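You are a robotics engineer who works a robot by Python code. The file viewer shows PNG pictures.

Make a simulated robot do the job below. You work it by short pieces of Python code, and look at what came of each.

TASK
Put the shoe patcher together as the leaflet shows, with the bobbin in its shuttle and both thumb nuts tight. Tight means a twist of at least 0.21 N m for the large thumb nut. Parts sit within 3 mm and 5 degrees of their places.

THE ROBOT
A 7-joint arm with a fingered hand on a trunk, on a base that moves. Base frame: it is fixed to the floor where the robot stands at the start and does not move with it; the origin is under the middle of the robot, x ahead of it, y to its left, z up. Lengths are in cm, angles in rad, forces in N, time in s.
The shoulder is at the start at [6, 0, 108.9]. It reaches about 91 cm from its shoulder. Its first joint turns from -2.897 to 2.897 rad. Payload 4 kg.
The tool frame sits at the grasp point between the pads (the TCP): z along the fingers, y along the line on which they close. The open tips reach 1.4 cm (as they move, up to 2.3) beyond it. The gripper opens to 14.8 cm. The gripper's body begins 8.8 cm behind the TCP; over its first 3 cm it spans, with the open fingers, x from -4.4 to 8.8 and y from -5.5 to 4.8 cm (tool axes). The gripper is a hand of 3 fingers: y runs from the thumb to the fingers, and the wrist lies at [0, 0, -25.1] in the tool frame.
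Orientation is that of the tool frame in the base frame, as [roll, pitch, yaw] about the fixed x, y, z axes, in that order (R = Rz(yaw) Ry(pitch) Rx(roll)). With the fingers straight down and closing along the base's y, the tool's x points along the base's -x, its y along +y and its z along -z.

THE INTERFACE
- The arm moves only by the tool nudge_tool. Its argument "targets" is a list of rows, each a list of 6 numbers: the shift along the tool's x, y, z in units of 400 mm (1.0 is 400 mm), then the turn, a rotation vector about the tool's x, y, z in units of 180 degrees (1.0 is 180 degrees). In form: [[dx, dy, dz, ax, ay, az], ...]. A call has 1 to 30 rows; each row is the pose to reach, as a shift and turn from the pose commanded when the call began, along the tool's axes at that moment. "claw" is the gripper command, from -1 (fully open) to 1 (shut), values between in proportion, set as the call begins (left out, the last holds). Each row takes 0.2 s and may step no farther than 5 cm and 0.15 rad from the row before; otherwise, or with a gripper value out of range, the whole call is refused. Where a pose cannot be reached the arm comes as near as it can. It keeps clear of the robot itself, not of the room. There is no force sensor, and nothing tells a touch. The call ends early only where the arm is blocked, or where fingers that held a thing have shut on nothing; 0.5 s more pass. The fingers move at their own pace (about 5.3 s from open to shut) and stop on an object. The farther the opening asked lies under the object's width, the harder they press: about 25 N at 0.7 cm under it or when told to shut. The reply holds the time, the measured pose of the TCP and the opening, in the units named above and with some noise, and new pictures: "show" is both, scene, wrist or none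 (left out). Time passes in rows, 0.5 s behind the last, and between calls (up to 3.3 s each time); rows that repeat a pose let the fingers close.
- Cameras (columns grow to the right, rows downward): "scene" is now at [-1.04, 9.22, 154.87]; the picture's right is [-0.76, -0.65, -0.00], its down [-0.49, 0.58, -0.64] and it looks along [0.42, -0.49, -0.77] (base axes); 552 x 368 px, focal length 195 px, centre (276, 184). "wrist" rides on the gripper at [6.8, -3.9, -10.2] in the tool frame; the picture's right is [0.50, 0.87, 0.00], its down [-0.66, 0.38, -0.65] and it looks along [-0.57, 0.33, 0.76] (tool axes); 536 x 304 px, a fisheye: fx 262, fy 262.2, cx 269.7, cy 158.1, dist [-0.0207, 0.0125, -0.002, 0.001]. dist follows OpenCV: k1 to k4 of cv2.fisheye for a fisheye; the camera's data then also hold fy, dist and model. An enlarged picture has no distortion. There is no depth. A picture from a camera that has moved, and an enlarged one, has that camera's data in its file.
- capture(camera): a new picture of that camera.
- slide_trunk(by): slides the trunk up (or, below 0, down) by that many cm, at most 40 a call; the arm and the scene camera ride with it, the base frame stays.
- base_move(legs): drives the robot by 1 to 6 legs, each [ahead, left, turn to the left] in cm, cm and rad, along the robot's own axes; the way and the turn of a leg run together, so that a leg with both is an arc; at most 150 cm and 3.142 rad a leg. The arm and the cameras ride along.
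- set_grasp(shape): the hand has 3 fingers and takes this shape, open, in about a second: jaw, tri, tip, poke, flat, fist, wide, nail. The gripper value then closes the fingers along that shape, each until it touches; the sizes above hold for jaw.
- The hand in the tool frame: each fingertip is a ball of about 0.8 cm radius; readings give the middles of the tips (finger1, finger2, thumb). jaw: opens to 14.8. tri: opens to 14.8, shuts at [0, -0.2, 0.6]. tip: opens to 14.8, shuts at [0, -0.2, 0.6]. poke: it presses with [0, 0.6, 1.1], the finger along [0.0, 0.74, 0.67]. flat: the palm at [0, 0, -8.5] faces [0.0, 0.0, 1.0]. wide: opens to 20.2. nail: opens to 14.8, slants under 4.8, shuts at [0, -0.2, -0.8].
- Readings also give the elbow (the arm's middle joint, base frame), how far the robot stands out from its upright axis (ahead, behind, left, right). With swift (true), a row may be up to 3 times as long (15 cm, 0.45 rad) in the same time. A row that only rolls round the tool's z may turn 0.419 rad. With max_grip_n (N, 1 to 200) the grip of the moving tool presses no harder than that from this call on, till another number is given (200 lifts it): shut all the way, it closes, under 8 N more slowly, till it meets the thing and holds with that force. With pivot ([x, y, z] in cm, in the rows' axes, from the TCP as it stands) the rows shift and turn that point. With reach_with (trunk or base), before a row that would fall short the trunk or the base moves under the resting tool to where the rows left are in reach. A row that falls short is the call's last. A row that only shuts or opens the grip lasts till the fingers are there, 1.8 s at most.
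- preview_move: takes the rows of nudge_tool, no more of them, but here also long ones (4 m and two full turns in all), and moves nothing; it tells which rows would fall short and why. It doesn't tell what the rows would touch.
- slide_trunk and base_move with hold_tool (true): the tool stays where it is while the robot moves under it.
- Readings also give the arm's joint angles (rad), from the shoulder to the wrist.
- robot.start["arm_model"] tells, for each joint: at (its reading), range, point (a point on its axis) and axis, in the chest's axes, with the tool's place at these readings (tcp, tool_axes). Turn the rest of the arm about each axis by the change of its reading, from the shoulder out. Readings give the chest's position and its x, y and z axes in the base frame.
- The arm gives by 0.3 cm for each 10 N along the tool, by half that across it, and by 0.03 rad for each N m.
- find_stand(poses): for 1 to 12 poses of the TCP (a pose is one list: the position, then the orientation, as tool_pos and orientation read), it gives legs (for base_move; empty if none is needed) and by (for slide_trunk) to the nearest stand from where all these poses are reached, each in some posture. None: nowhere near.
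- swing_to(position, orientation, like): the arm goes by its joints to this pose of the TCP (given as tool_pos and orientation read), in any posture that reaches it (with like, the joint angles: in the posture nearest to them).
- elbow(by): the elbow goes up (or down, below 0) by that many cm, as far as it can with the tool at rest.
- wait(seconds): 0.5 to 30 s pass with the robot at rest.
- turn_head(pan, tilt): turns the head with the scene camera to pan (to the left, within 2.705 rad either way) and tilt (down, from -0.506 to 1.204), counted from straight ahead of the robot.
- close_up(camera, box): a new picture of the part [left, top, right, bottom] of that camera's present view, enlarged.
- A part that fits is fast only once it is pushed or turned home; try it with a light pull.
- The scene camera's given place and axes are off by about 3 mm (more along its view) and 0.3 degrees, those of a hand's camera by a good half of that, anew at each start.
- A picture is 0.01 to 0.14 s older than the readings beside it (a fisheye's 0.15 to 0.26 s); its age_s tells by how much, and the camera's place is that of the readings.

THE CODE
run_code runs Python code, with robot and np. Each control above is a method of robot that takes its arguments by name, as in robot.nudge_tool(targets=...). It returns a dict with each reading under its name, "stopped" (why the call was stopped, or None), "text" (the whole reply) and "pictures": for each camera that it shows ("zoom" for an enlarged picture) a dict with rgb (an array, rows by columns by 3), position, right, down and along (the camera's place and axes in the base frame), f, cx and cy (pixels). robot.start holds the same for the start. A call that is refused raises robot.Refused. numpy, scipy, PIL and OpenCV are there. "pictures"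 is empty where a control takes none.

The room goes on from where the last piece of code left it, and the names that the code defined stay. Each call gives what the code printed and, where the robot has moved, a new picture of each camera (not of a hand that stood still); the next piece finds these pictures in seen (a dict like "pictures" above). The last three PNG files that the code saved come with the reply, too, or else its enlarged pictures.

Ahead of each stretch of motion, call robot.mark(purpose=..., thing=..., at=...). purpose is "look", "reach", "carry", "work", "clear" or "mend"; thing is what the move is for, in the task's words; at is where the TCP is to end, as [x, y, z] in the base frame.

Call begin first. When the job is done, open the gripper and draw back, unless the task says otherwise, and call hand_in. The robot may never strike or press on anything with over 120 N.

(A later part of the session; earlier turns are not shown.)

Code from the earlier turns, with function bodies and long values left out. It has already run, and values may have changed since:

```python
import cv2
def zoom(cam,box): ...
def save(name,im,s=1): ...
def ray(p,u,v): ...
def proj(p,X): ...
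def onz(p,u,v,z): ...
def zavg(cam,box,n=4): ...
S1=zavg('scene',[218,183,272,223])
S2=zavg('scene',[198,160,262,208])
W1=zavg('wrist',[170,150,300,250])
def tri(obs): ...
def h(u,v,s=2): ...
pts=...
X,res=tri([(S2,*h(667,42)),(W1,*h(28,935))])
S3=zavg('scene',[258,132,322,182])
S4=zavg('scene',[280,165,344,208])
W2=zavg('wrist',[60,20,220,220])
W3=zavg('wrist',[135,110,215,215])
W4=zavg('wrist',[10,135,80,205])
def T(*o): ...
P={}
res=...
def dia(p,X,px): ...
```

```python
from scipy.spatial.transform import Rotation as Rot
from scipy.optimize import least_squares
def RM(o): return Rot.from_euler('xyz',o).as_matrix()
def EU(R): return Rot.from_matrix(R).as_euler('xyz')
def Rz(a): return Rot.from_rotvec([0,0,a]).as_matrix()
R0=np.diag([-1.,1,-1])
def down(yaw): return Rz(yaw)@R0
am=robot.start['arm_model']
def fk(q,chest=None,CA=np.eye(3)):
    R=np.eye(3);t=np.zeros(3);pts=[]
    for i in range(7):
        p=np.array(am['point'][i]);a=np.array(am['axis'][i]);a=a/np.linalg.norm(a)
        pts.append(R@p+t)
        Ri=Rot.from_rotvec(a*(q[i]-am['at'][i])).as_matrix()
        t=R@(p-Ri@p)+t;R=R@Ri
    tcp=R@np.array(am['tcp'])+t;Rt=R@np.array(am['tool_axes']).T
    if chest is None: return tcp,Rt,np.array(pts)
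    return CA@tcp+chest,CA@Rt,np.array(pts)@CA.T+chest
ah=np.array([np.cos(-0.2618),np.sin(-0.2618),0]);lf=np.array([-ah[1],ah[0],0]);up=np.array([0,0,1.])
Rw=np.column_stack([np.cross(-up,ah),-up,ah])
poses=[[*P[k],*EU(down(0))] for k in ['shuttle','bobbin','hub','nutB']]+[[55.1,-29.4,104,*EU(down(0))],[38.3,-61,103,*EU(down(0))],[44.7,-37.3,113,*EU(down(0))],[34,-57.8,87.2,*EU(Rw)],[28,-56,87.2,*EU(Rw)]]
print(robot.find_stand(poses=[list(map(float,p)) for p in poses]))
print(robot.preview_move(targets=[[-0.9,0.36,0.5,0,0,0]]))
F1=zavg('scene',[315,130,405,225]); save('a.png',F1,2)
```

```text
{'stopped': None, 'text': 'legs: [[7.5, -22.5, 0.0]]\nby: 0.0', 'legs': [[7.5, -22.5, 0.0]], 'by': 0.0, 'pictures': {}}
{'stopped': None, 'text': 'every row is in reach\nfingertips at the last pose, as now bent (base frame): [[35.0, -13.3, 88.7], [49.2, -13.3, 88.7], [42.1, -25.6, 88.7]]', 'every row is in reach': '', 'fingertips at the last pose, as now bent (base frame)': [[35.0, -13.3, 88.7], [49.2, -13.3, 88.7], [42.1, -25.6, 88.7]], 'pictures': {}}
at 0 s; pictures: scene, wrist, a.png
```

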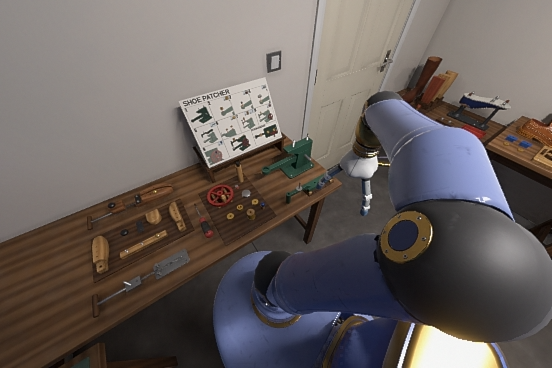

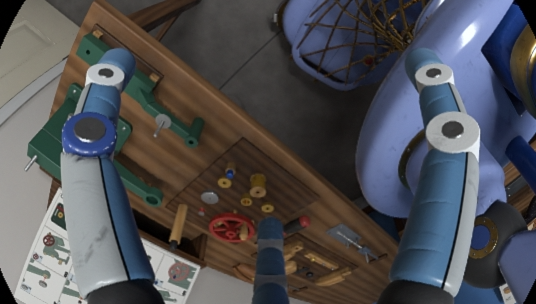

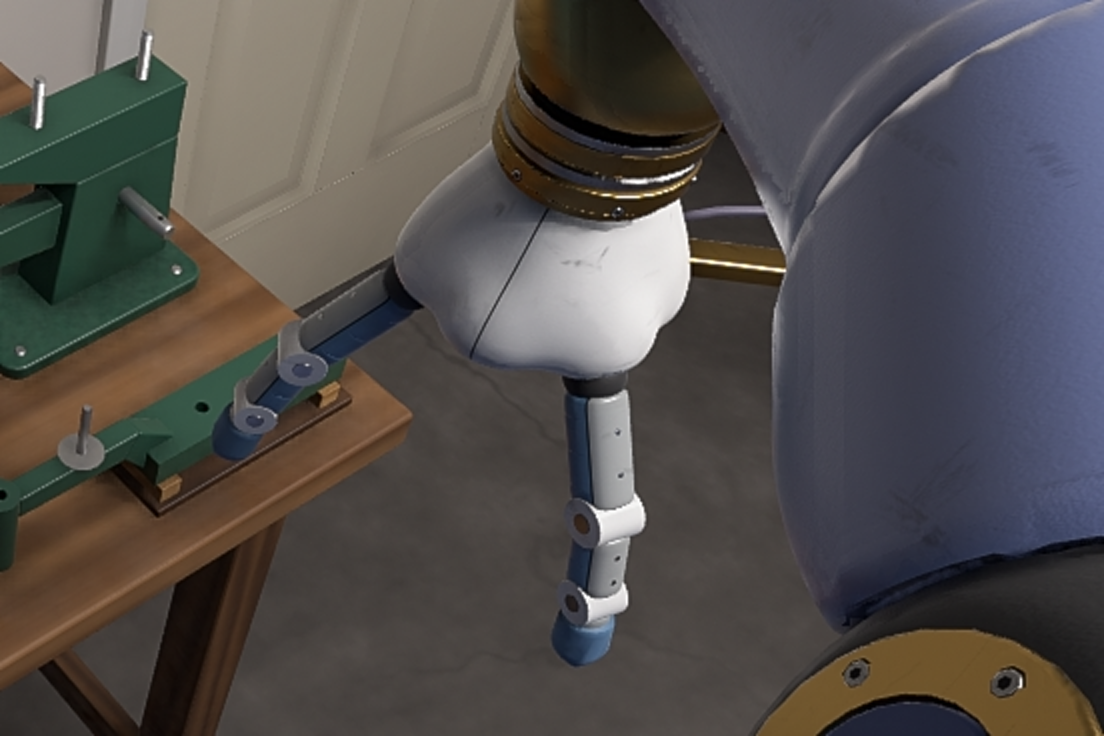

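```python
np.set_printoptions(precision=3,suppress=True,linewidth=170)
last=robot.start
def camnow(cam): return robot.capture(camera=cam)['pictures'][cam]
def projraw(p,X):
    if p.get('model')=='fisheye':
        d=np.asarray(X,float)-p['position'];x,y,z=d@p['right'],d@p['down'],d@p['along']
        r=np.hypot(x,y);th=np.arctan2(r,z);k=p['dist']
        td=th*(1+k[0]*th**2+k[1]*th**4+k[2]*th**6+k[3]*th**8)
        return np.stack([p['cx']+p['f']*td*x/r,p['cy']+p['fy']*td*y/r],-1)
    return proj(p,X)
VIEW=[0]
def look(cam,X,half,n=2,base=None):
    p=base or camnow(cam);uv=projraw(p,X);s=max(half*p['f']/np.linalg.norm(np.array(X)-p['position']),8)
    H,W=p['rgb'].shape[:2]
    box=[max(0,uv[0]-s),max(0,uv[1]-s),min(W,uv[0]+s),min(H,uv[1]+s)]
    if box[2]-box[0]<8 or box[3]-box[1]<8: return None
    z=zavg(cam,[int(round(b)) for b in box],n);z['cam']=cam;z['view']=VIEW[0]
    z['tcp']=np.array(last['tool_pos']);z['R']=RM(last['orientation'])
    return z
def basis(n):
    n=np.array(n,float);n/=np.linalg.norm(n);a=np.cross(n,[0,1,0.]) if abs(n[1])<.9 else np.cross(n,[1,0,0.]);a/=np.linalg.norm(a);return a,np.cross(n,a)
def circ(C,r,n=(0,0,1),N=72,ang=None):
    a,b=basis(n);t=np.linspace(0,2*np.pi,N,endpoint=False) if ang is None else ang
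    return np.array(C)+r*(np.outer(np.cos(t),a)+np.outer(np.sin(t),b))
from scipy.ndimage import map_coordinates,gaussian_filter
def edges(p,uv,nr,w,sig=1.0):
    key=('g',sig)
    if key not in p: p[key]=gaussian_filter(np.asarray(p['rgb'],np.float32),(sig,sig,0))
    im=p[key];s=np.arange(-w,w+.01,.25)
    pp=uv[:,None,:]+s[None,:,None]*nr[:,None,:]
    pr=np.stack([map_coordinates(im[...,c],[pp[...,1],pp[...,0]],order=3,mode='nearest') for c in range(3)],-1)
    g=np.linalg.norm(np.gradient(pr,axis=1),axis=2)*4
    i=np.argmax(g*np.exp(-.5*(s/w)**2)[None],1)
    # climb to local max
    for _ in range(12):
        k=np.arange(len(i));l=np.clip(i-1,0,len(s)-1);r=np.clip(i+1,0,len(s)-1)
        i=np.where(g[k,l]>g[k,i],l,np.where(g[k,r]>g[k,i],r,i))
    H,W=im.shape[:2]
    e=uv+s[i][:,None]*nr
    ok=(i>0)&(i<len(s)-1)&(e[:,0]>2)&(e[:,0]<W-3)&(e[:,1]>2)&(e[:,1]<H-3)
    return e,g[np.arange(len(i)),i]*ok
def fitc(p,C,r,n=(0,0,1),ws=(0.2,0.1,0.05),fixr=False,mask=None,N=90):
    # fits centre (across the view) and radius of a circle; ws in cm
    C=np.array(C,float);d=C-p['position'];D=np.linalg.norm(d);e1,e2=basis(d);sc=p['f']/(d@p['along'])
    sig=max(1.0,p['f']/(1170 if p['cam']=='scene' else 1570)*0.8);sig=round(sig,1)
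    x=np.array([0,0,r])
    for w in ws:
        c=C+x[0]*e1+x[1]*e2;X=circ(c,x[2],n,N);uv=proj(p,X)
        tg=np.roll(uv,-1,0)-np.roll(uv,1,0);nr=np.stack([tg[:,1],-tg[:,0]],1);nr/=np.linalg.norm(nr,axis=1)[:,None]
        e,g=edges(p,uv,nr,max(2.5*sig,w*sc),sig);ok=g>0.4
        if mask is not None: ok&=mask(X-c)
        def f(y): return (np.sum((proj(p,circ(C+y[0]*e1+y[1]*e2,r if fixr else y[2],n,N))-e)*nr,1))[ok]
        s=least_squares(f,x,loss='cauchy',f_scale=max(.7*sig,w*sc/6));x=s.x
        if fixr:x[2]=r
    c=C+x[0]*e1+x[1]*e2
    return dict(C=c,r=x[2],uv=proj(p,c),e=e[ok],res=np.median(abs(s.fun))/sc,n=n,p=p,k=ok.sum(),ar=x[2]/np.linalg.norm(c-p['position']))
def draw(p,fits=(),pts3=(),curves=(),s=2,gain=1.0):
    im=cv2.resize(np.clip(np.asarray(p['rgb'],float)*gain,0,255).astype(np.uint8),None,fx=s,fy=s,interpolation=cv2.INTER_CUBIC)
    tt=lambda uv:np.round(((np.array(uv)+.5)*s-.5)*16).astype(np.int32)
    for f in fits:
        cv2.polylines(im,[tt(proj(p,circ(f['C'],f['r'],f['n'])))],True,(0,255,255),1,cv2.LINE_AA,4)
        cv2.circle(im,tuple(map(int,tt(proj(p,f['C'])))),24,(0,255,255),-1,cv2.LINE_AA,4)
    for X in pts3: cv2.circle(im,tuple(map(int,tt(proj(p,X)))),32,(255,0,255),-1,cv2.LINE_AA,4)
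    for c in curves: cv2.polylines(im,[tt(proj(p,np.array(c)))],True,(255,0,255),1,cv2.LINE_AA,4)
    return im
def mosaic(ims,cols=3,sz=360):
    o=[]
    for im in ims:
        H,W=im.shape[:2];m=min(H,W);im=im[(H-m)//2:(H-m)//2+m,(W-m)//2:(W-m)//2+m]
        o.append(cv2.resize(im,(sz,sz),interpolation=cv2.INTER_AREA))
    while len(o)%cols:o.append(np.zeros_like(o[0]))
    return np.vstack([np.hstack(o[i:i+cols]) for i in range(0,len(o),cols)])
L={'bobbin':(P['bobbin'],.82),'cap':(P['cap'],2.1),'nutA':(P['nutA'],.42),'nutB':(P['nutB'],.42),'shuttle':(P['shuttle'],.85),'spool':(P['spool'],.35),'hub':(P['hub'],.62),
'socket':(np.array([44.66,-37.34,88.08]),1.35),'barrel':(np.array([28.4,-34.35,85.57]),.45),'disc':(np.array([26.77,-40.14,85.35]),1.5)}
bs,bw=camnow('scene'),camnow('wrist')
Z0={}
for k,(X,r) in list(L.items())+[('pin',(P['pin'],0)),('bar',([55.12,-29.38,91.69],0)),('studR',([38.3,-61,97],0)),('studF',([40.5,-52.8,97],0)),('axle',([33.5,-57.6,87.2],0)),('holeF',([24.6,-48,83.3],0)),('holeR',([22.3,-56.5,83.3],0))]:
    Z0[k]=(look('scene',X,3.5,3,bs),look('wrist',X,3.5,3,bw))
OBS=[]
ia=[];ib=[]
for k,(X,r) in L.items():
    fs=[fitc(p,X,r,ws=(.3,.2,.1,.05)) for p in Z0[k]]
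    Xn,res=tri([(f['p'],*f['uv']) for f in fs])
    print(k,Xn,np.round(res,3),[round(f['r'],3) for f in fs],[round(f['res'],3) for f in fs])
    ia.append(draw(Z0[k][0],[fs[0]],gain=1.4));ib.append(draw(Z0[k][1],[fs[1]],gain=1.4))
    for f in fs: OBS.append((k,f))
save('a.png',mosaic(ia,4));save('b.png',mosaic(ib,4))
save('c.png',mosaic([draw(Z0[k][i],gain=1.3) for k in ['pin','bar','studR','studF','axle','holeF'] for i in (0,1)],4))
```

```text
bobbin [ 53.042 -24.678  80.625] [0.145 0.145] [np.float64(0.8), np.float64(0.802)] [np.float64(0.007), np.float64(0.001)]
cap [ 46.522 -24.829  80.336] [0.149 0.149] [np.float64(2.08), np.float64(2.085)] [np.float64(0.006), np.float64(0.007)]
nutA [ 39.593 -23.866  80.609] [0.152 0.152] [np.float64(0.419), np.float64(0.427)] [np.float64(0.001), np.float64(0.001)]
nutB [ 42.486 -11.442  80.663] [0.148 0.148] [np.float64(0.422), np.float64(0.425)] [np.float64(0.0), np.float64(0.0)]
shuttle [ 42.414 -17.114  81.212] [0.074 0.074] [np.float64(0.841), np.float64(1.03)] [np.float64(0.002), np.float64(0.019)]
spool [ 35.823 -17.586  83.295] [0.148 0.148] [np.float64(0.344), np.float64(0.346)] [np.float64(0.001), np.float64(0.0)]
hub [ 54.1   -15.699  83.133] [0.137 0.137] [np.float64(0.627), np.float64(0.635)] [np.float64(0.0), np.float64(0.0)]
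socket [ 44.618 -37.312  88.162] [0.146 0.146] [np.float64(1.336), np.float64(1.343)] [np.float64(0.001), np.float64(0.0)]
barrel [ 28.368 -34.338  85.598] [0.156 0.156] [np.float64(0.419), np.float64(0.429)] [np.float64(0.001), np.float64(0.0)]
disc [ 26.771 -40.101  85.38 ] [0.162 0.162] [np.float64(1.394), np.float64(1.396)] [np.float64(0.001), np.float64(0.004)]
at 0 s; pictures: a.png, b.png, c.png
```

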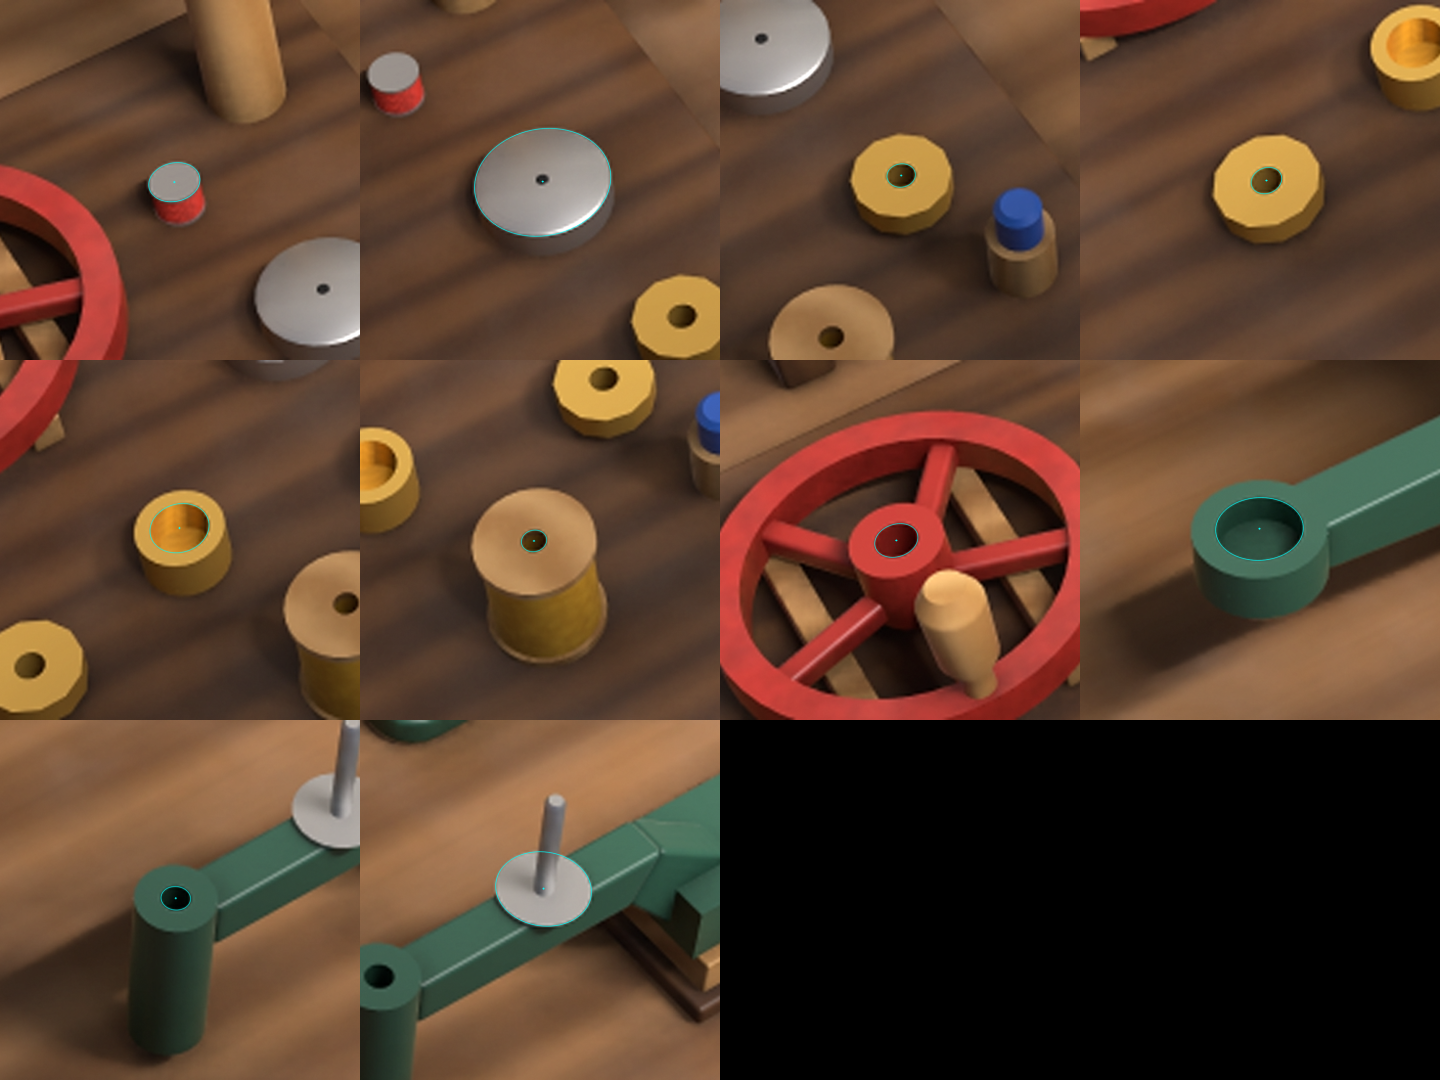

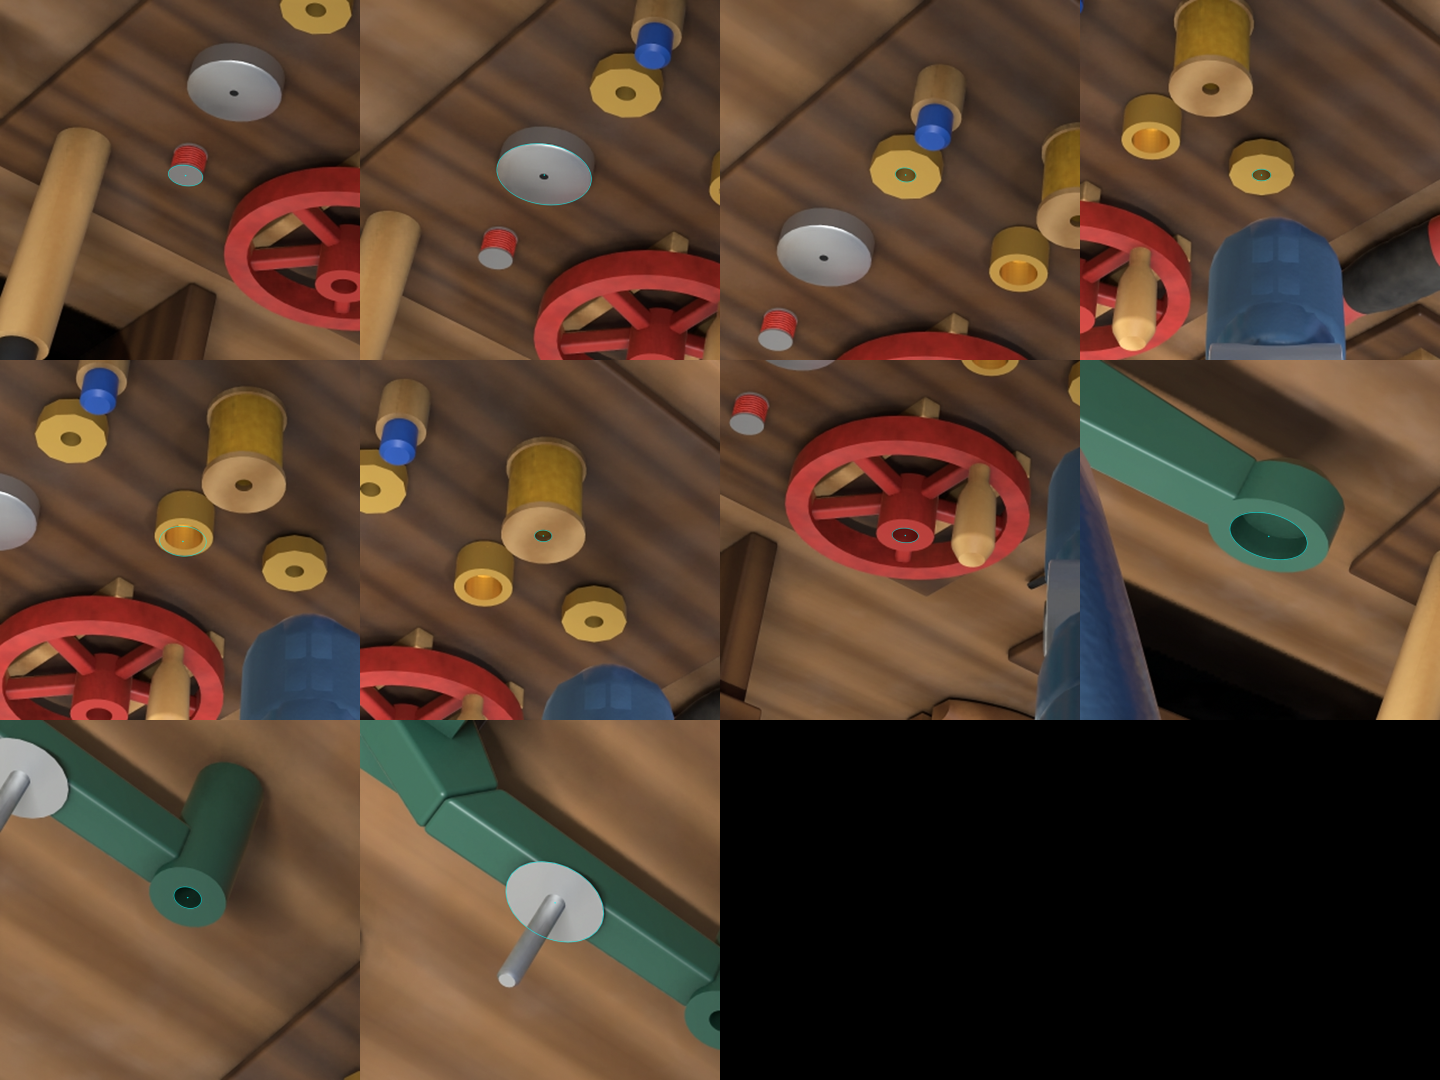

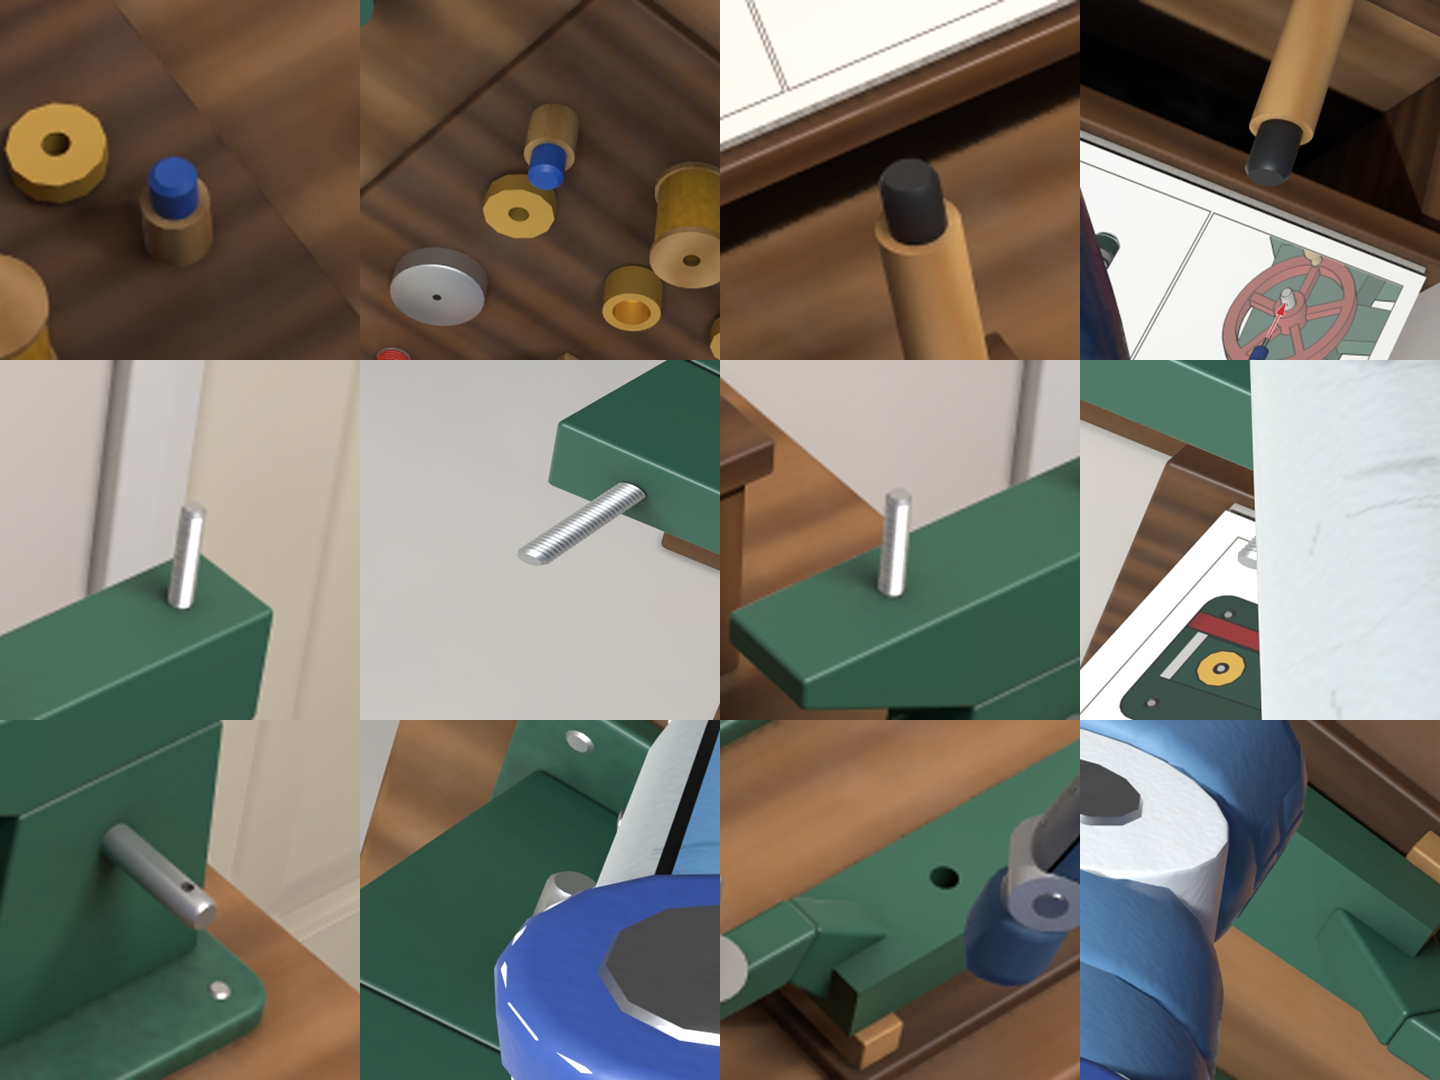

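```python
def edges(p,uv,nr,w,sig=1.0):
    key=('g',sig)
    if key not in p: p[key]=gaussian_filter(np.asarray(p['rgb'],np.float32),(sig,sig,0))
    im=p[key];m=int(np.ceil(w*4));s=np.arange(-m,m+1)*.25
    pp=uv[:,None,:]+s[None,:,None]*nr[:,None,:]
    pr=np.stack([map_coordinates(im[...,c],[pp[...,1],pp[...,0]],order=3,mode='nearest') for c in range(3)],-1)
    g=np.linalg.norm(np.gradient(pr,axis=1),axis=2)*4
    i=np.argmax(g*np.exp(-.5*(s/w)**2)[None],1);k=np.arange(len(i))
    for _ in range(12):
        l=np.clip(i-1,0,len(s)-1);r=np.clip(i+1,0,len(s)-1)
        i=np.where(g[k,l]>g[k,i],l,np.where(g[k,r]>g[k,i],r,i))
    l=np.clip(i-1,0,len(s)-1);r=np.clip(i+1,0,len(s)-1)
    den=g[k,l]-2*g[k,i]+g[k,r];off=np.clip(np.where(abs(den)>1e-9,.5*(g[k,l]-g[k,r])/np.where(abs(den)>1e-9,den,1),0),-.5,.5)*.25
    H,W=im.shape[:2]
    e=uv+(s[i]+off)[:,None]*nr
    ok=(i>0)&(i<len(s)-1)&(e[:,0]>2)&(e[:,0]<W-3)&(e[:,1]>2)&(e[:,1]<H-3)
    return e,g[k,i]*ok
robot.mark(purpose='reach',thing='shuttle',at=[-3.7,-52.6,109.3])
last=robot.base_move(legs=[[1.4,-20.3,-0.262]])
print(last['text'])
last=robot.turn_head(pan=-0.33,tilt=0.85)
print(last['text']); print({k:v for k,v in last['pictures']['scene'].items() if k!='rgb'})
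VIEW[0]+=1
```

```text
clock: 2.2
tool_pos: [-3.76, -52.53, 109.31]
orientation: [3.141, 0.0, 2.878]
width: 14.78
shape: jaw
fingertips: [[7.07, 4.07, 0.65], [-7.08, 4.07, 0.61], [0.03, -8.16, 0.55]]
joint angles: [0.035, -0.461, -1.197, 2.04, -0.443, 1.307, -2.642]
elbow: [-9.61, -20.78, 139.41]
trunk travel left (down, up): [-52.4, 6.6]
robot x, y, heading: [-1.35, -20.24, -0.263]
stands out: [26.1, 31.2, 32.6, 40.9]
chest position: [-1.21, -20.21, 108.81]
chest axes: [[0.9654, -0.2609, 0.0001], [0.2609, 0.9654, -0.0002], [-0.0001, 0.0003, 1.0]]
head pan, tilt: [-0.869, 0.873]
clock: 3.6
tool_pos: [-3.75, -52.53, 109.3]
orientation: [3.141, 0.0, 2.878]
width: 14.78
shape: jaw
fingertips: [[7.07, 4.07, 0.65], [-7.08, 4.07, 0.61], [0.03, -8.16, 0.55]]
joint angles: [0.035, -0.461, -1.197, 2.04, -0.443, 1.307, -2.642]
elbow: [-9.61, -20.78, 139.41]
trunk travel left (down, up): [-52.4, 6.6]
robot x, y, heading: [-1.34, -20.22, -0.263]
stands out: [26.1, 31.2, 32.6, 40.9]
chest position: [-1.2, -20.2, 108.81]
chest axes: [[0.9654, -0.2608, 0.0001], [0.2608, 0.9654, 0.0], [-0.0001, 0.0, 1.0]]
head pan, tilt: [-0.332, 0.852]
{'position': array([  3.32,  -8.47, 155.03]), 'right': array([-0.56 , -0.828,  0.   ]), 'down': array([-0.623,  0.421, -0.659]), 'along': array([ 0.546, -0.369, -0.752]), 'f': 194.8, 'cx': 276.0, 'cy': 184.0, 'age_s': 0.043}
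at 4 s; pictures: scene, wrist
```

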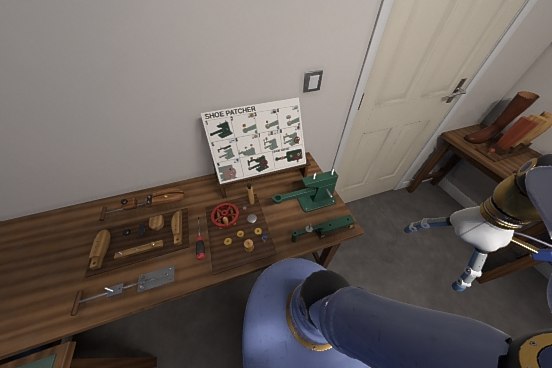

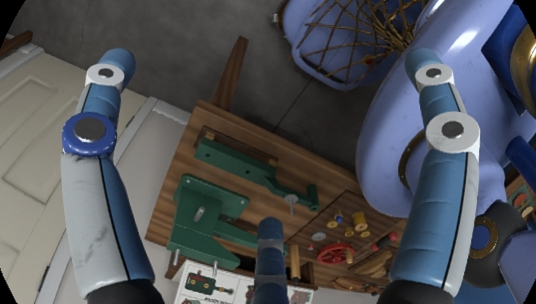

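```python
L={'bobbin':([53.04,-24.68,80.62],.80),'caph':([46.53,-24.83,80.42],.17),'nutA':([39.59,-23.87,80.61],.425),'nutB':([42.49,-11.44,80.66],.425),'shuttle':([42.42,-17.13,81.04],1.3),'spool':([35.82,-17.59,83.3],.345),'hub':([54.1,-15.7,83.13],.635),
'socket':([44.62,-37.31,88.16],1.34),'barrel':([28.37,-34.34,85.6],.425),'disc':([26.77,-40.1,85.38],1.4)}
p=Z0['holeF'][0]; print(onz(S4,*h(600,300),83.3)); print(onz(W2,*h(339,258),83.3))
L['holeF']=(onz(S4,*h(600,300),83.3),.44);L['holeR']=(onz(W2,*h(339,258),83.3),.44)
L={k:(np.array(v[0],float),v[1]) for k,v in L.items()}
bs,bw=camnow('scene'),camnow('wrist')
Z1={}
EX=[('pin',(P['pin'],0)),('bar',([55.12,-29.38,91.69],0)),('studR',([38.3,-61,97],0)),('studF',([40.5,-52.8,97],0)),('axle',([33.5,-57.6,87.2],0))]
for k,(X,r) in list(L.items())+EX:
    Z1[k]=(look('scene',X,3,3,bs),look('wrist',X,3,3,bw))
Z0['caph']=Z0['cap']
def findc(p,C,r,n=(0,0,1),rng=0.6,mask=None):
    # coarse search of the image shift that puts the circle on edges, then fine fit
    C=np.array(C,float);d=C-p['position'];sc=p['f']/(d@p['along'])
    sig=max(1.0,0.04*sc)
    im=np.asarray(p['rgb'],np.float32)
    gx=gaussian_filter(im,(sig,sig,0),order=(0,1,0));gy=gaussian_filter(im,(sig,sig,0),order=(1,0,0))
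    X=circ(C,r,n,60);uv=proj(p,X);tg=np.roll(uv,-1,0)-np.roll(uv,1,0);nr=np.stack([tg[:,1],-tg[:,0]],1);nr/=np.linalg.norm(nr,axis=1)[:,None]
    if mask is not None: m=mask(X-C);uv=uv[m];nr=nr[m]
    s=np.arange(-rng*sc,rng*sc+.1,sig*.6);SX,SY=np.meshgrid(s,s)
    U=(uv[None,:,0]+SX.ravel()[:,None]).astype(np.float32);V=(uv[None,:,1]+SY.ravel()[:,None]).astype(np.float32)
    GX=cv2.remap(gx,U,V,cv2.INTER_LINEAR);GY=cv2.remap(gy,U,V,cv2.INTER_LINEAR)
    gn=np.linalg.norm(GX*nr[None,:,0,None]+GY*nr[None,:,1,None],axis=2);gt=np.linalg.norm(-GX*nr[None,:,1,None]+GY*nr[None,:,0,None],axis=2)
    sco=np.sqrt(np.maximum(gn-gt,0)).mean(1);i=np.argmax(sco)
    c=proj(p,C)+[SX.ravel()[i],SY.ravel()[i]]
    C2=p['position']+ray(p,*c)*np.linalg.norm(d)
    return fitc(p,C2,r,n,ws=(min(.08,r/3),.04),mask=mask)
FIT={}
for vi,Z in enumerate([Z0,Z1]):
    ims=[]
    for k,(X,r) in L.items():
        for ci in (0,1):
            p=Z[k][ci]
            try: f=findc(p,X,r)
            except Exception as e: print(k,vi,ci,e);continue
            FIT[k,vi,ci]=f
            print(k,vi,ci,f['C']-X,round(f['r'],3),round(f['res'],4),f['k'])
            if vi==1: ims.append(draw(p,[f],gain=1.3))
save('a.png',mosaic(ims,6,260))
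save('c.png',mosaic([draw(Z1[k][i],gain=1.3) for k in ['pin','bar','studR','studF','axle'] for i in (0,1)],4))
```

```text
[ 24.098 -49.471  83.3  ]
[ 21.316 -57.372  83.3  ]
bobbin 0 0 [ 0.083 -0.074  0.095] 0.799 0.0053 90
bobbin 0 1 [-0.083  0.078 -0.092] 0.801 0.0028 86
caph 0 0 [ 0.093 -0.075  0.094] 0.182 0.0011 90
caph 0 1 [-0.093  0.076 -0.091] 0.19 0.0016 90
nutA 0 0 [ 0.104 -0.067  0.087] 0.419 0.0022 90
nutA 0 1 [-0.105  0.07  -0.087] 0.427 0.0019 90
nutB 0 0 [ 0.103 -0.066  0.079] 0.422 0.0022 90
nutB 0 1 [-0.109  0.064 -0.082] 0.424 0.0014 90
shuttle 0 0 [ 0.115 -0.063  0.09 ] 1.291 0.0027 90
shuttle 0 1 [-0.096  0.058 -0.079] 1.294 0.002 90
spool 0 0 [ 0.109 -0.058  0.078] 0.343 0.0017 90
spool 0 1 [-0.112  0.064 -0.08 ] 0.346 0.0014 90
hub 0 0 [ 0.081 -0.068  0.086] 0.627 0.0022 90
hub 0 1 [-0.083  0.069 -0.087] 0.633 0.0019 90
socket 0 0 [ 0.062 -0.085  0.102] 1.334 0.0032 90
socket 0 1 [-0.069  0.079 -0.103] 1.341 0.0016 90
barrel 0 0 [ 0.103 -0.07   0.088] 0.419 0.0019 90
barrel 0 1 [-0.11   0.072 -0.091] 0.428 0.0011 90
disc 0 0 [ 0.105 -0.078  0.098] 1.393 0.0019 86
disc 0 1 [-0.107  0.073 -0.095] 1.396 0.0027 90
holeF 0 0 [-0.03   0.003 -0.013] 0.437 0.0015 90
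holeF 0 1 [-0.371 -0.535 -0.046] 0.432 0.0113 70
holeR 0 0 [ 0.208 -0.418  0.457] 0.432 0.0238 75
holeR 0 1 [ 0.018 -0.002  0.012] 0.44 0.001 90
bobbin 1 0 [ 0.138 -0.189  0.134] 0.799 0.0034 90
bobbin 1 1 [0.007 0.054 0.054] 0.803 0.002 90
caph 1 0 [ 0.149 -0.187  0.128] 0.185 0.0023 90
caph 1 1 [-0.007  0.062  0.037] 0.186 0.0036 90
nutA 1 0 [ 0.161 -0.176  0.115] 0.423 0.0016 90
nutA 1 1 [-0.023  0.062  0.018] 0.424 0.0019 90
nutB 1 0 [ 0.166 -0.199  0.096] 0.424 0.0015 90
nutB 1 1 [-0.05   0.092  0.033] 0.427 0.002 90
shuttle 1 0 [ 0.176 -0.189  0.115] 1.29 0.0029 90
shuttle 1 1 [-0.025  0.068  0.032] 1.299 0.0023 90
spool 1 0 [ 0.166 -0.171  0.098] 0.347 0.002 90
spool 1 1 [-0.051  0.088  0.024] 0.346 0.0024 90
hub 1 0 [ 0.137 -0.201  0.117] 0.628 0.0016 90
hub 1 1 [-0.005  0.073  0.069] 0.632 0.002 90
socket 1 0 [ 0.103 -0.156  0.131] 1.336 0.0029 90
socket 1 1 [0.035 0.027 0.076] 1.373 0.0156 62
barrel 1 0 [ 0.154 -0.142  0.109] 0.423 0.0014 90
barrel 1 1 [-0.026  0.053  0.002] 0.428 0.0013 90
disc 1 0 [ 0.155 -0.14   0.116] 1.395 0.0025 88
disc 1 1 [-0.017  0.03  -0.006] 1.405 0.0027 90
holeF 1 0 [ 0.024 -0.108  0.069] 0.438 0.0018 90
holeF 1 1 [-0.26  -0.281 -0.291] 0.445 0.0014 90
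holeR 1 0 [ 0.501 -0.185  0.254] 0.437 0.002 90
holeR 1 1 [-0.024 -0.495  0.018] 0.442 0.0011 90
at 4 s; pictures: a.png, c.png
```

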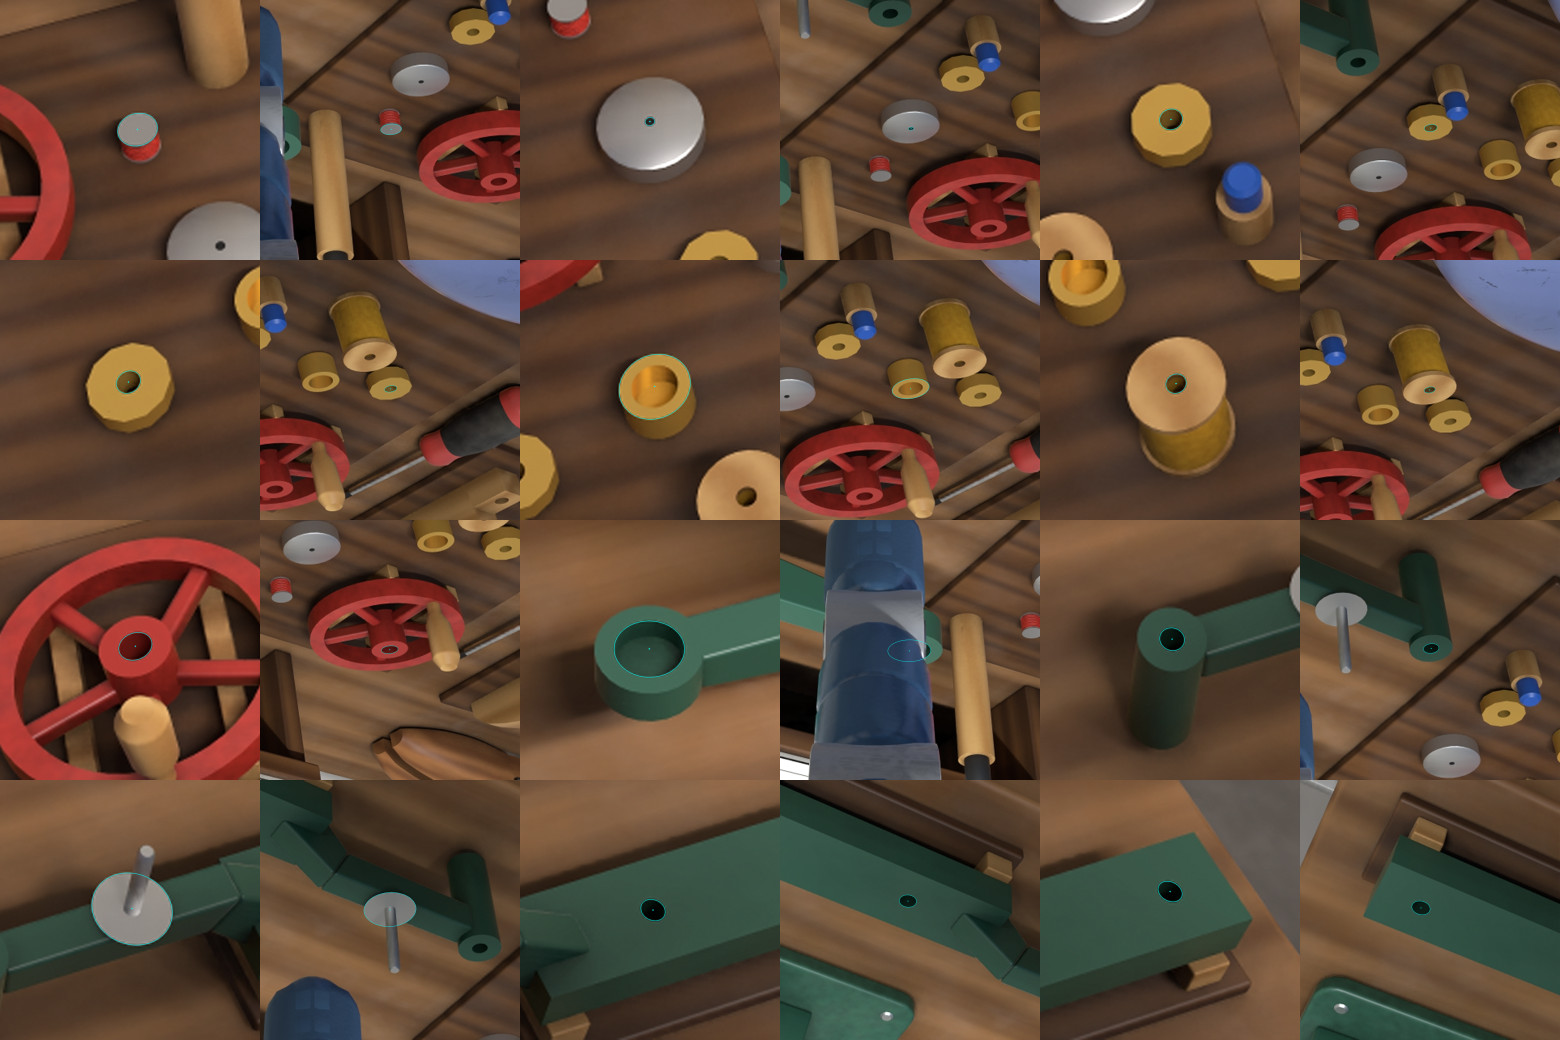

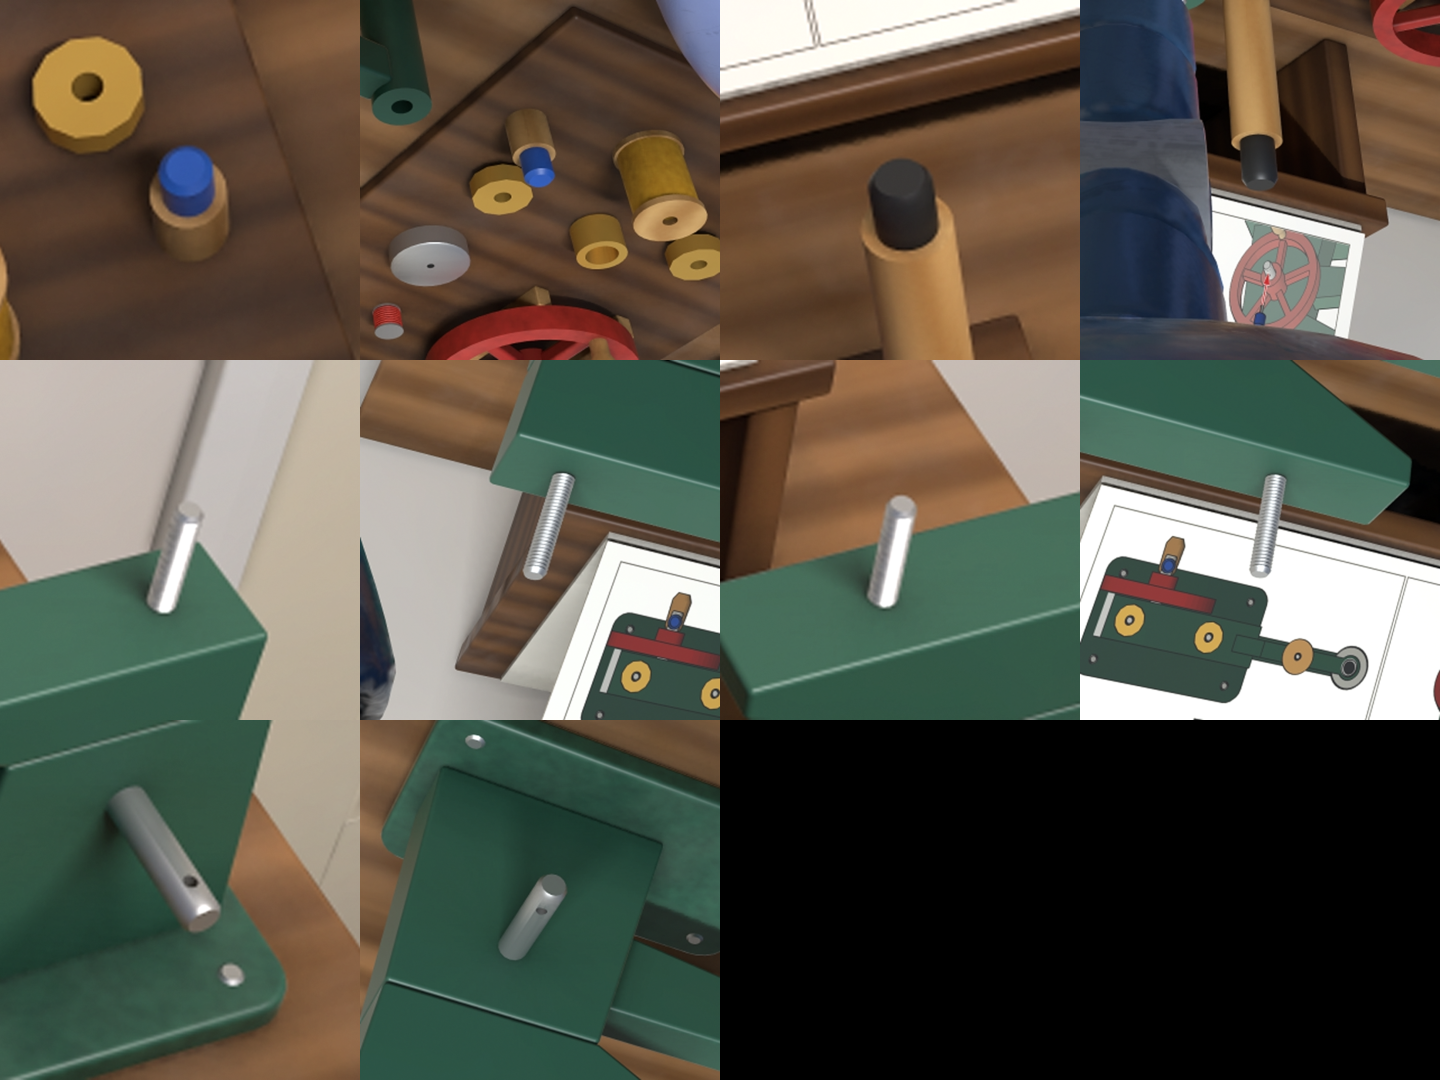

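```python
OBS=[(k,f) for (k,vi,ci),f in FIT.items() if (k,vi,ci) not in [('holeF',0,1),('holeR',0,0),('socket',1,1)]]
CAL={'scene':np.zeros(6),'wrist':np.zeros(6)};VN={};LM={k:v[0].copy() for k,v in L.items()}
def camM(p): return np.column_stack([p['right'],p['down'],p['along']])
def orth(M):
    U,_,V=np.linalg.svd(M);return U@V
def corr(p,cal=None,vn=None):
    cal=CAL[p['cam']] if cal is None else cal
    vn=VN.get(vkey(p),np.zeros(6)) if vn is None else vn
    p0=p.get('raw',p)
    M=orth(camM(p0));e=cal+vn
    M2=M@Rot.from_rotvec(e[3:]).as_matrix()
    q=dict(p);q['raw']=p0;q['position']=p0['position']+M@e[:3];q['right'],q['down'],q['along']=M2.T
    return q
def vkey(p): return (p['cam'],p['view'])
def BA(verbose=True):
    ks=sorted({k for k,f in OBS});vs=sorted({vkey(f['p']) for k,f in OBS})
    raw={vkey(f['p']):f['p'].get('raw',f['p']) for k,f in OBS}
    Ms=np.array([orth(camM(raw[v])) for v in vs]);Ps=np.array([raw[v]['position'] for v in vs]);isw=np.array([v[0]=='wrist' for v in vs])
    ki=np.array([ks.index(k) for k,f in OBS]);vi=np.array([vs.index(vkey(f['p'])) for k,f in OBS])
    D=np.array([[(f['uv'][0]-f['p']['cx'])/f['p']['f'],(f['uv'][1]-f['p']['cy'])/f['p']['f'],1] for k,f in OBS]);D/=np.linalg.norm(D,axis=1)[:,None]
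    sg=np.array([f.get('sg',0.006) for k,f in OBS])
    for k,f in OBS: LM.setdefault(k,np.array(f['C']))
    X0=np.array([LM[k] for k in ks])
    x0=np.concatenate([CAL['scene'],CAL['wrist'],np.concatenate([VN.get(v,np.zeros(6)) for v in vs]),X0.ravel()])
    ps=np.array([.3,.3,.5,.005,.005,.005]);pw=np.array([.17,.17,.25,.003,.003,.003]);pv=np.array([.015,.015,.015,.0006,.0006,.0006])
    def un(x): return x[:6],x[6:12],x[12:12+6*len(vs)].reshape(-1,6),x[12+6*len(vs):].reshape(-1,3)
    def rr(x):
        cs,cw,vn,X=un(x);e=vn+np.where(isw[:,None],cw,cs)
        M2=Ms@Rot.from_rotvec(e[:,3:]).as_matrix();Pp=Ps+np.einsum('nij,nj->ni',Ms,e[:,:3])
        d=X[ki]-Pp[vi];dd=np.einsum('nij,nj->ni',M2[vi],D);n=np.linalg.norm(d,axis=1)
        return d-dd*n[:,None],n
    def f(x):
        cs,cw,vn,X=un(x);r,n=rr(x)
        return np.concatenate([(r/np.hypot(sg,n*1.2e-4)[:,None]).ravel(),cs/ps,cw/pw,(vn/pv).ravel(),(X-X0).ravel()/3])
    s=least_squares(f,x0,method='lm');cs,cw,vn,X=un(s.x)
    CAL['scene']=cs;CAL['wrist']=cw
    for v,e in zip(vs,vn):VN[v]=e
    cov=np.linalg.inv(s.jac.T@s.jac);sd=un(np.sqrt(np.diag(cov)))
    for k,e in zip(ks,X):LM[k]=e
    r,n=rr(s.x);r=np.linalg.norm(r,axis=1)
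    print('cost',round(2*s.cost,1),'nobs',len(OBS),'scene',cs[:3],cs[3:]*1e3,'wrist',cw[:3],cw[3:]*1e3,'sd',sd[1][:3])
    for i in np.argsort(-r)[:3]: print('  worst',OBS[i][0],vs[vi[i]],round(r[i],3))
    for k,e,sdd in zip(ks,X,sd[3]):
        if verbose is True or (verbose and k in verbose): print(' ',k,e,sdd)
BA()
# motion helpers
from scipy.interpolate import CubicSpline
CMD=[np.array(last['tool_pos']),RM(last['orientation'])]
def claw_of(w): return float(np.clip(1-2*w/14.8,-1,1))
def pose(): return np.array(last['tool_pos']),RM(last['orientation'])
def send(poses,**kw):
    global last
    p0,R0_=CMD
    rows=[[*map(float,R0_.T@(p-p0)/40),*map(float,Rot.from_matrix(R0_.T@R).as_rotvec()/np.pi)] for p,R in poses]
    if kw.pop('preview',False): return robot.preview_move(targets=rows)['text']
    last=robot.nudge_tool(targets=rows,**kw);VIEW[0]+=1
    CMD[0],CMD[1]=np.array(poses[-1][0]),poses[-1][1]
    p,R=pose()
    print('t',last['clock'],'stop',last['stopped'],'tcp',p,'err',p-CMD[0],'rot',Rot.from_matrix(R@CMD[1].T).as_rotvec(),'w',last['width'],'\n  q',last['joint angles'],'elbow',last['elbow'],'tips',last['fingertips'],'chest z',last['chest position'][2])
    if last['stopped']: print(last['text'])
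    return last
def bez(pts,t):
    pts=[np.array(p,float) for p in pts]
    while len(pts)>1: pts=[(1-t)*a+t*b for a,b in zip(pts[:-1],pts[1:])]
    return pts[0]
def polyround(pts,rad):
    pts=[np.array(p,float) for p in pts];out=[pts[0]]
    for i in range(1,len(pts)-1):
        a,b,c=pts[i-1:i+2];la=np.linalg.norm(a-b);lc=np.linalg.norm(c-b)
        rd=rad[i-1] if np.ndim(rad) else rad
        ra=min(rd,la*(1 if i==1 else .5));rc=min(rd,lc*(1 if i==len(pts)-2 else .5))
        out+=[bez([b+(a-b)/la*ra,b,b+(c-b)/lc*rc],t) for t in np.linspace(0,1,15)]
    return np.array(out+[pts[-1]])
def plan(pts,R=None,v=4.0,w=0.13,rad=4,rot=(0,1),rv=None,acc=1.3,nmin=1):
    p0,Ra=CMD;R=Ra if R is None else R
    path=polyround([p0]+list(pts),rad);s=np.r_[0,np.cumsum(np.linalg.norm(np.diff(path,axis=0),axis=1))];Ln=s[-1]
    rv=Rot.from_matrix(R@Ra.T).as_rotvec() if rv is None else np.array(rv,float);A=np.linalg.norm(rv)
    u=np.linspace(0,1,1001);fr=np.clip((u-rot[0])/(rot[1]-rot[0]),0,1)
    c=np.maximum(np.diff(u)*Ln/v,np.diff(fr)*A/w)+1e-9;c=np.r_[0,np.cumsum(c)];Tt=c[-1]
    n=max(nmin,1)
    while True:
        k=np.arange(n);st=np.minimum(1,np.minimum(k+.7,n-k-.5)*acc/v)
        if st.sum()>=Tt:break
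        n+=1
    uu=np.interp(np.cumsum(st)/st.sum()*Tt,c,u)
    return [(np.array([np.interp(x*Ln,s,path[:,j]) for j in range(3)]),Rot.from_rotvec(rv*np.interp(x,u,fr)).as_matrix()@Ra) for x in uu]
def go(pts,R=None,width=None,send_kw={},hold=0,**kw):
    ps=plan(pts,R,**kw);ps+=[ps[-1]]*hold;sk=dict(send_kw)
    if width is not None: sk['claw']=claw_of(width)
    for i in range(0,len(ps),30):
        r=send(ps[i:i+30],**sk)
        if r['stopped']: break
    return r
def mark(p,t,at): robot.mark(purpose=p,thing=t,at=[round(float(a),2) for a in at])
Y=np.radians(55)
tg=LM['shuttle']+[0,0,5.5]
ps=plan([[27,-46,106],tg],down(Y),rad=25,v=4.5);print(len(ps),send(ps,preview=True))
```

```text
cost 13.7 nobs 45 scene [ 0.082  0.108 -0.3  ] [-0.548 -0.032 -0.732] wrist [-0.092  0.018 -0.015] [ 5.137 -4.99  -0.524] sd [0.12  0.134 0.171]
  worst bobbin ('scene', 0) 0.007
  worst nutB ('wrist', 1) 0.006
  worst caph ('scene', 1) 0.004
  barrel [ 28.459 -34.617  85.203] [0.154 0.132 0.201]
  bobbin [ 53.46  -24.946  79.991] [0.182 0.151 0.217]
  caph [ 46.86  -25.087  79.822] [0.173 0.145 0.212]
  disc [ 26.84  -40.42   85.013] [0.158 0.134 0.201]
  holeF [ 24.148 -50.109  82.413] [0.167 0.14  0.206]
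  holeR [ 21.867 -58.343  82.413] [0.172 0.145 0.208]
  hub [ 54.556 -15.874  82.475] [0.178 0.148 0.216]
  nutA [ 39.845 -24.106  80.029] [0.164 0.138 0.208]
  nutB [ 42.81  -11.563  79.991] [0.163 0.135 0.211]
  shuttle [ 42.746 -17.309  80.406] [0.164 0.137 0.21 ]
  socket [ 44.816 -37.622  87.792] [0.17  0.148 0.209]
  spool [ 36.036 -17.754  82.738] [0.155 0.131 0.205]
19 every row is in reach
fingertips at the last pose, as now bent (base frame): [[35.4, -20.8, 85.3], [43.5, -9.2, 85.3], [49.5, -22.1, 85.3]]
at 4 s; pictures: scene, wrist
```

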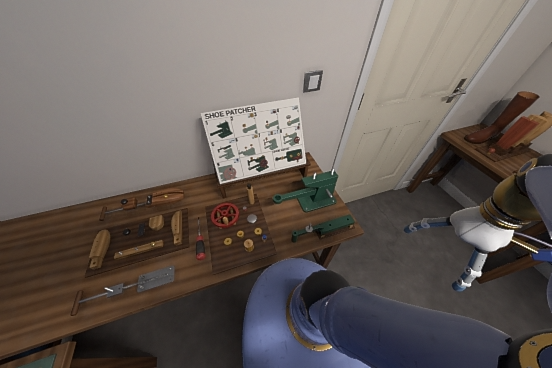

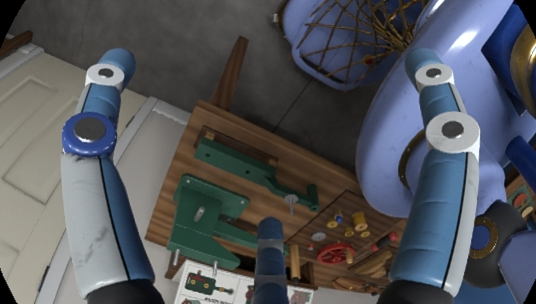

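```python
tg=LM['shuttle']+[0,0,5.5]
mark('reach','shuttle',LM['shuttle']+[0,0,0.3])
go([[22,-48,107],tg+[0,0,9],tg],down(Y),width=4.0,rad=[25,8],v=4.5)
```

```text
t 7.9 stop None tcp [ 42.73 -17.32  85.95] err [-0.016 -0.011  0.044] rot [ 0.003  0.003 -0.003] w 3.93 
  q [-0.599, 0.499, -0.257, 2.122, 0.241, 0.55, -2.627] elbow [23.1, -16.43, 136.68] tips [[2.44, 1.47, 0.59], [-2.41, 1.41, 0.61], [-0.02, -2.79, 0.58]] chest z 108.79
at 8 s; pictures: scene, wrist
```

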